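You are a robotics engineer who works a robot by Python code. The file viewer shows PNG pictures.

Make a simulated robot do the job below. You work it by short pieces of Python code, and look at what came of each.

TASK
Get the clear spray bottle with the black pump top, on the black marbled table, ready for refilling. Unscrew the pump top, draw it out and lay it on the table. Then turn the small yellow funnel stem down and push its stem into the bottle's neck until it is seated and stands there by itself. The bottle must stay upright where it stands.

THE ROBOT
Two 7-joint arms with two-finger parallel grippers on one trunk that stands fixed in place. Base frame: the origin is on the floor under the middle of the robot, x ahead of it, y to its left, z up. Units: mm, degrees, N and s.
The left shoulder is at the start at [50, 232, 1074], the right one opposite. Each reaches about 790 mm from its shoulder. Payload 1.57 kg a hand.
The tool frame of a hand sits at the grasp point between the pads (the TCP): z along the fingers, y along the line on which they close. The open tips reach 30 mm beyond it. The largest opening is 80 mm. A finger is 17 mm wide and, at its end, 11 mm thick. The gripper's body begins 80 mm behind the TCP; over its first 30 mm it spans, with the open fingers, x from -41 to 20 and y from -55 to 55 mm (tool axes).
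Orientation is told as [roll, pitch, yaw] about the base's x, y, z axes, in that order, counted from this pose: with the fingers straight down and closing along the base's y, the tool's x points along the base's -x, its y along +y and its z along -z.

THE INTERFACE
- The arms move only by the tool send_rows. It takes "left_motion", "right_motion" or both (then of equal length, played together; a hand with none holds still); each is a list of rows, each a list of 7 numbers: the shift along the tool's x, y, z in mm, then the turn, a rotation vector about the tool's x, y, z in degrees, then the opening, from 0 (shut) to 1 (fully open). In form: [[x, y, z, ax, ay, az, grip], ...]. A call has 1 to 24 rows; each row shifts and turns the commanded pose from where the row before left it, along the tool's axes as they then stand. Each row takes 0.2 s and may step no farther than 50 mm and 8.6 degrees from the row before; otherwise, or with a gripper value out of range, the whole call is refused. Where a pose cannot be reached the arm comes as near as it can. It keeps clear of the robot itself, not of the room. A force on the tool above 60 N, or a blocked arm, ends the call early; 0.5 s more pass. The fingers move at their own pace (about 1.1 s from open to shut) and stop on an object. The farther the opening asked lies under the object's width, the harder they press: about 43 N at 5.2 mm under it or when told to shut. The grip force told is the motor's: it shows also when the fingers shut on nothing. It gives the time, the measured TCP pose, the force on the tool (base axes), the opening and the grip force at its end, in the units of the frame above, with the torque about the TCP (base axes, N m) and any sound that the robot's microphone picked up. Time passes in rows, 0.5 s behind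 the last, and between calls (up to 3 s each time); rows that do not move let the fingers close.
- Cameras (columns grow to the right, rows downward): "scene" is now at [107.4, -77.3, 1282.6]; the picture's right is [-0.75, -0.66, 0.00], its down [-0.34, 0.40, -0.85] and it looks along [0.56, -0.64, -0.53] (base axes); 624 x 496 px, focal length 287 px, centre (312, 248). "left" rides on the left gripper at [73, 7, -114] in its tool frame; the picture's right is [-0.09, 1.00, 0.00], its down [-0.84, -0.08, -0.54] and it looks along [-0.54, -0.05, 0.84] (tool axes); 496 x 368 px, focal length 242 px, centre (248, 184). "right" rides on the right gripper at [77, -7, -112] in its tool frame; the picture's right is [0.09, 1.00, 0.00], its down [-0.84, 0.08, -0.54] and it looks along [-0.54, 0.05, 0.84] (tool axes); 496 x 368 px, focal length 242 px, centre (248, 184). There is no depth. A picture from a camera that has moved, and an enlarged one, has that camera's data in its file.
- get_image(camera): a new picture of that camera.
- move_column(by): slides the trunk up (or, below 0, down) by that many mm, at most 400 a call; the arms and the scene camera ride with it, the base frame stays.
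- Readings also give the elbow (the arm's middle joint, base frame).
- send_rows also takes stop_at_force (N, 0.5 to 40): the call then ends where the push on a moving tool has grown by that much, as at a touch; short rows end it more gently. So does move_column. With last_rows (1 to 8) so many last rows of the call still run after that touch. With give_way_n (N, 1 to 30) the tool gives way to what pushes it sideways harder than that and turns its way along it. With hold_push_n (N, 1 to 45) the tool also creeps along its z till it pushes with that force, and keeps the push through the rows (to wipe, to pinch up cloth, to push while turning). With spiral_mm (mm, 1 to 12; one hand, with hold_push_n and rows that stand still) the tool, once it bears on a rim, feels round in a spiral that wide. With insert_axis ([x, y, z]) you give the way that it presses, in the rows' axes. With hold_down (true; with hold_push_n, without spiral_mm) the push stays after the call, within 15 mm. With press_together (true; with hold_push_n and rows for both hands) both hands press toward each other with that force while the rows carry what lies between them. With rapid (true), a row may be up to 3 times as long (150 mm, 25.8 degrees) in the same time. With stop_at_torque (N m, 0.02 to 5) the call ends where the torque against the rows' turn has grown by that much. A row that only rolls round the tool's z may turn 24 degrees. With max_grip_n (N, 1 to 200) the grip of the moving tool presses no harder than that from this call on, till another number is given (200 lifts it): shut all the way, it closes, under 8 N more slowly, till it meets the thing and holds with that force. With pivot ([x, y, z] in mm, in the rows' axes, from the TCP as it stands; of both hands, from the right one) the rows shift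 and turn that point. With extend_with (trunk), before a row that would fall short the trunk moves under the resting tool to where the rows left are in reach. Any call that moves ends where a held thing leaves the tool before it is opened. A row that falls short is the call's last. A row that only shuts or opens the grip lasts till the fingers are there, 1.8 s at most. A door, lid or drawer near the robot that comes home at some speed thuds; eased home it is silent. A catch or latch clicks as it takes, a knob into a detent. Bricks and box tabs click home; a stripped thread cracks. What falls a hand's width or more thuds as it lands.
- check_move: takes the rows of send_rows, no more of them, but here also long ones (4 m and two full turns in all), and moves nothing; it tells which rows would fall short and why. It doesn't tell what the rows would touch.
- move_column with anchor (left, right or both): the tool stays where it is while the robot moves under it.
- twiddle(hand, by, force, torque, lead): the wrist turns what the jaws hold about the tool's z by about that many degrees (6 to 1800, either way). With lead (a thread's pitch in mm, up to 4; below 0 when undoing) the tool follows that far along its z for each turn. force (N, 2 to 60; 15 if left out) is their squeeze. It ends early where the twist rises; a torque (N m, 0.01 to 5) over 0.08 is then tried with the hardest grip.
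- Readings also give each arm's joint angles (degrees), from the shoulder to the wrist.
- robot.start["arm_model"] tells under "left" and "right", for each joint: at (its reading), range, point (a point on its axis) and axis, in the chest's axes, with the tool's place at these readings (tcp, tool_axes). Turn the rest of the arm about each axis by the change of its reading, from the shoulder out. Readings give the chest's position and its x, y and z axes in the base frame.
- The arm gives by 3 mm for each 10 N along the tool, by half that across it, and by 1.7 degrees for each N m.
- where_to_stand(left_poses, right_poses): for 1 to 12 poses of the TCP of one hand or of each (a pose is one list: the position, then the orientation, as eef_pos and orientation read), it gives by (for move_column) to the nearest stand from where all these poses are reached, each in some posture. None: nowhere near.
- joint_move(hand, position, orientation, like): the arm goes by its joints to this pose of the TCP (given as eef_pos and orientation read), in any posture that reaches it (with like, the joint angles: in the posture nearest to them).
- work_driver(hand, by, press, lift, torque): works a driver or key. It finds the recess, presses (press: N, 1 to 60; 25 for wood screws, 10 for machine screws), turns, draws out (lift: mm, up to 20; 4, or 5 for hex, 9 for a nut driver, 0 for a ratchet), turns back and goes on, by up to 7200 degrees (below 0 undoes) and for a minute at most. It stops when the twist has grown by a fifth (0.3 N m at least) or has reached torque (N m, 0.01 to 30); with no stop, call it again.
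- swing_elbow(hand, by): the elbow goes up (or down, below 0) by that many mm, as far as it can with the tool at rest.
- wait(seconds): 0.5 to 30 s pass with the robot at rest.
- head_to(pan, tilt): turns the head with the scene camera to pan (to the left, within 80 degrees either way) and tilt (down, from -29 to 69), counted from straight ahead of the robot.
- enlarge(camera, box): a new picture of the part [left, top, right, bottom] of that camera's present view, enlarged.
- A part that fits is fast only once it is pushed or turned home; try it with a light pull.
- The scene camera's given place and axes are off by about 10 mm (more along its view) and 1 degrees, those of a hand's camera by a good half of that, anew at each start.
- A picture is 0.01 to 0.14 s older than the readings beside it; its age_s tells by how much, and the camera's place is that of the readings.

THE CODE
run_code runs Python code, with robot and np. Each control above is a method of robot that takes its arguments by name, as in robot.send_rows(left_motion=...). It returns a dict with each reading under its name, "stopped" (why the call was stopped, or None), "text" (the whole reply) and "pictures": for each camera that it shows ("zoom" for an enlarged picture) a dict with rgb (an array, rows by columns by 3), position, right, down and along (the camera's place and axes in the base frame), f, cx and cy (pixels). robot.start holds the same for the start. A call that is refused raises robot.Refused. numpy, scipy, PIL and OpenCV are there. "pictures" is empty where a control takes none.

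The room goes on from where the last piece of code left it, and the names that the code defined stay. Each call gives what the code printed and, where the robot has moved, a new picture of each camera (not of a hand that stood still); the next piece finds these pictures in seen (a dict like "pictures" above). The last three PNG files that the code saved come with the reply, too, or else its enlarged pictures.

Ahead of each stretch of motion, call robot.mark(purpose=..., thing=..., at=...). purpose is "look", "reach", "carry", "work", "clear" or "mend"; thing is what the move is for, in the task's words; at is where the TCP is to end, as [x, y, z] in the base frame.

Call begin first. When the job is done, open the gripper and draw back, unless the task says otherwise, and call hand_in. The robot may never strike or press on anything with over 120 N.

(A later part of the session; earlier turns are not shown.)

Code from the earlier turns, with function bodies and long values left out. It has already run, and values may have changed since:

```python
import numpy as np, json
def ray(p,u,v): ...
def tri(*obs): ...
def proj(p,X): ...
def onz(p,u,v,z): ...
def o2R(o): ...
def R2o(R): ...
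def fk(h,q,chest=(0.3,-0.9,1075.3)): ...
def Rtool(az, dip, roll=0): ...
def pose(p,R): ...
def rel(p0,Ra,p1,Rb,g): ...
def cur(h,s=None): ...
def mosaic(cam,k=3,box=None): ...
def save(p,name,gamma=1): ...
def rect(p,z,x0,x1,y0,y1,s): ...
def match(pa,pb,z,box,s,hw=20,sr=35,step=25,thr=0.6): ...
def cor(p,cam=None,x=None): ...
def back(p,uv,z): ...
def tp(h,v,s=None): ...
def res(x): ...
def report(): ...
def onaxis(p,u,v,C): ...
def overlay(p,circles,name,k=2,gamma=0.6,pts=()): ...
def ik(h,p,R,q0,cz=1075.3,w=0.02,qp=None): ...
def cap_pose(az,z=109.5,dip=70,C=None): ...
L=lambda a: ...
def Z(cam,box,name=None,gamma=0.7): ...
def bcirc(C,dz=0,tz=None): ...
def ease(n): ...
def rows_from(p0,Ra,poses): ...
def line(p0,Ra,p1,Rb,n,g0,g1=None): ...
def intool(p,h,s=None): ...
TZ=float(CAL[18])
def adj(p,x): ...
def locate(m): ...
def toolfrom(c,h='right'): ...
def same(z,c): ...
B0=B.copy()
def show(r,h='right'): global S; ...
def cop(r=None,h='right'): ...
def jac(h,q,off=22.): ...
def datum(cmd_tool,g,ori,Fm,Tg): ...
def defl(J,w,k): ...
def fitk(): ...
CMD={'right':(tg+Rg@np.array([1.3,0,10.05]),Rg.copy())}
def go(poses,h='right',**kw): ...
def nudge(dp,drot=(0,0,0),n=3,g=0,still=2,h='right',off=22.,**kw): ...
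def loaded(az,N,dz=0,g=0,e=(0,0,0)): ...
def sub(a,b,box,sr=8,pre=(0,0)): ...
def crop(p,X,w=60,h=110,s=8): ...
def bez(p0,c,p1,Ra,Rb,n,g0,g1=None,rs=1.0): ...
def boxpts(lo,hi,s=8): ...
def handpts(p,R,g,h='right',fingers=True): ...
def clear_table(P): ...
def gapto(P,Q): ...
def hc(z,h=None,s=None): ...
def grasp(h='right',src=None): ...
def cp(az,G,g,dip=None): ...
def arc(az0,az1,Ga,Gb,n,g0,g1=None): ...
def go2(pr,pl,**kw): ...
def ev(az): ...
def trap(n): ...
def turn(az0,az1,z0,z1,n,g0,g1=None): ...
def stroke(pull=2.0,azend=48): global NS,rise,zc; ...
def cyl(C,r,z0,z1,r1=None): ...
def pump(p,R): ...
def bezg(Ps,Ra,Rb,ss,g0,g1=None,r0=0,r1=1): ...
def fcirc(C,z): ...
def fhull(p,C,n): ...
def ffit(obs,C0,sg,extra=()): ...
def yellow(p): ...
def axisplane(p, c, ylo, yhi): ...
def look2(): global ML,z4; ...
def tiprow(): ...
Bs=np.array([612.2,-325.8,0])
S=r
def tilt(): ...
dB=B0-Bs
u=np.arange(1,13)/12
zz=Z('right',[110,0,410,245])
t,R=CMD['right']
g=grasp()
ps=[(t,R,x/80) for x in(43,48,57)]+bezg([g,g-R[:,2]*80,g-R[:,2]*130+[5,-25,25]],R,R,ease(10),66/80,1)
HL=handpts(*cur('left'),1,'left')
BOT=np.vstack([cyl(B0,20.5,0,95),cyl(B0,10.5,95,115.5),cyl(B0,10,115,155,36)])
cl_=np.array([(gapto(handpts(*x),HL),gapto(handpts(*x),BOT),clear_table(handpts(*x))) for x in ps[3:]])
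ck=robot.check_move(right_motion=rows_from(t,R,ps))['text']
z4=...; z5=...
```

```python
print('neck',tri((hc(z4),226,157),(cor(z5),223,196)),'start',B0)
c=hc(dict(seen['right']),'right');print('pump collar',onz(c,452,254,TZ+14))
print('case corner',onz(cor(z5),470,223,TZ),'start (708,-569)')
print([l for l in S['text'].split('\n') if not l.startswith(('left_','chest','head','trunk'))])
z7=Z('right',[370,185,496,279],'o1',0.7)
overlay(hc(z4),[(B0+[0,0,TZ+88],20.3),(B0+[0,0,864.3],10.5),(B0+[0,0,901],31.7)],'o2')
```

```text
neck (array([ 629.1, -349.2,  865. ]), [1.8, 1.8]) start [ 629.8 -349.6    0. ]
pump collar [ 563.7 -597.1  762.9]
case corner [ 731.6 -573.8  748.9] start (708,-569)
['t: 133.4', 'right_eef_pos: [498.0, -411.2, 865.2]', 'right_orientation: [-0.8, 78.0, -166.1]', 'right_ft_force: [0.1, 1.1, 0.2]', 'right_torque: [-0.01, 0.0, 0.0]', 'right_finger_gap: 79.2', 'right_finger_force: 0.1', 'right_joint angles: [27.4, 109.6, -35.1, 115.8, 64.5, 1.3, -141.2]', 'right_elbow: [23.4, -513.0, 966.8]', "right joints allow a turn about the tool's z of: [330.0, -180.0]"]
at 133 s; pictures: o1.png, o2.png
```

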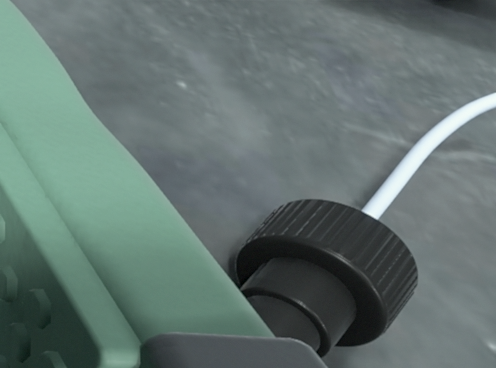

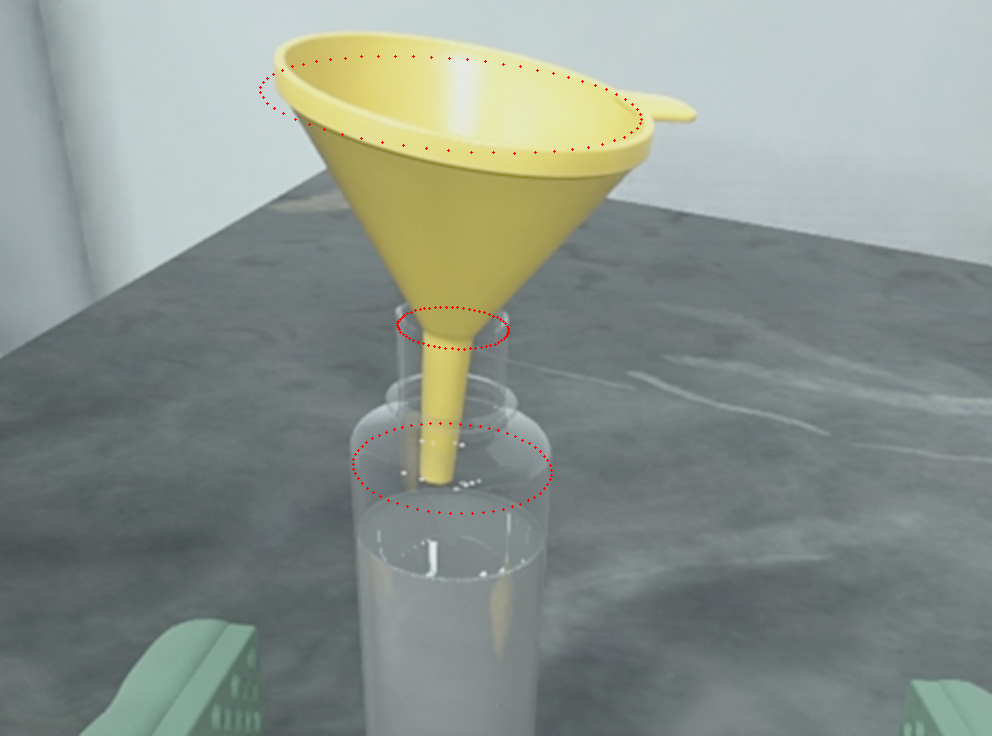

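Request:
hand_in()

```text
Handed in.
```

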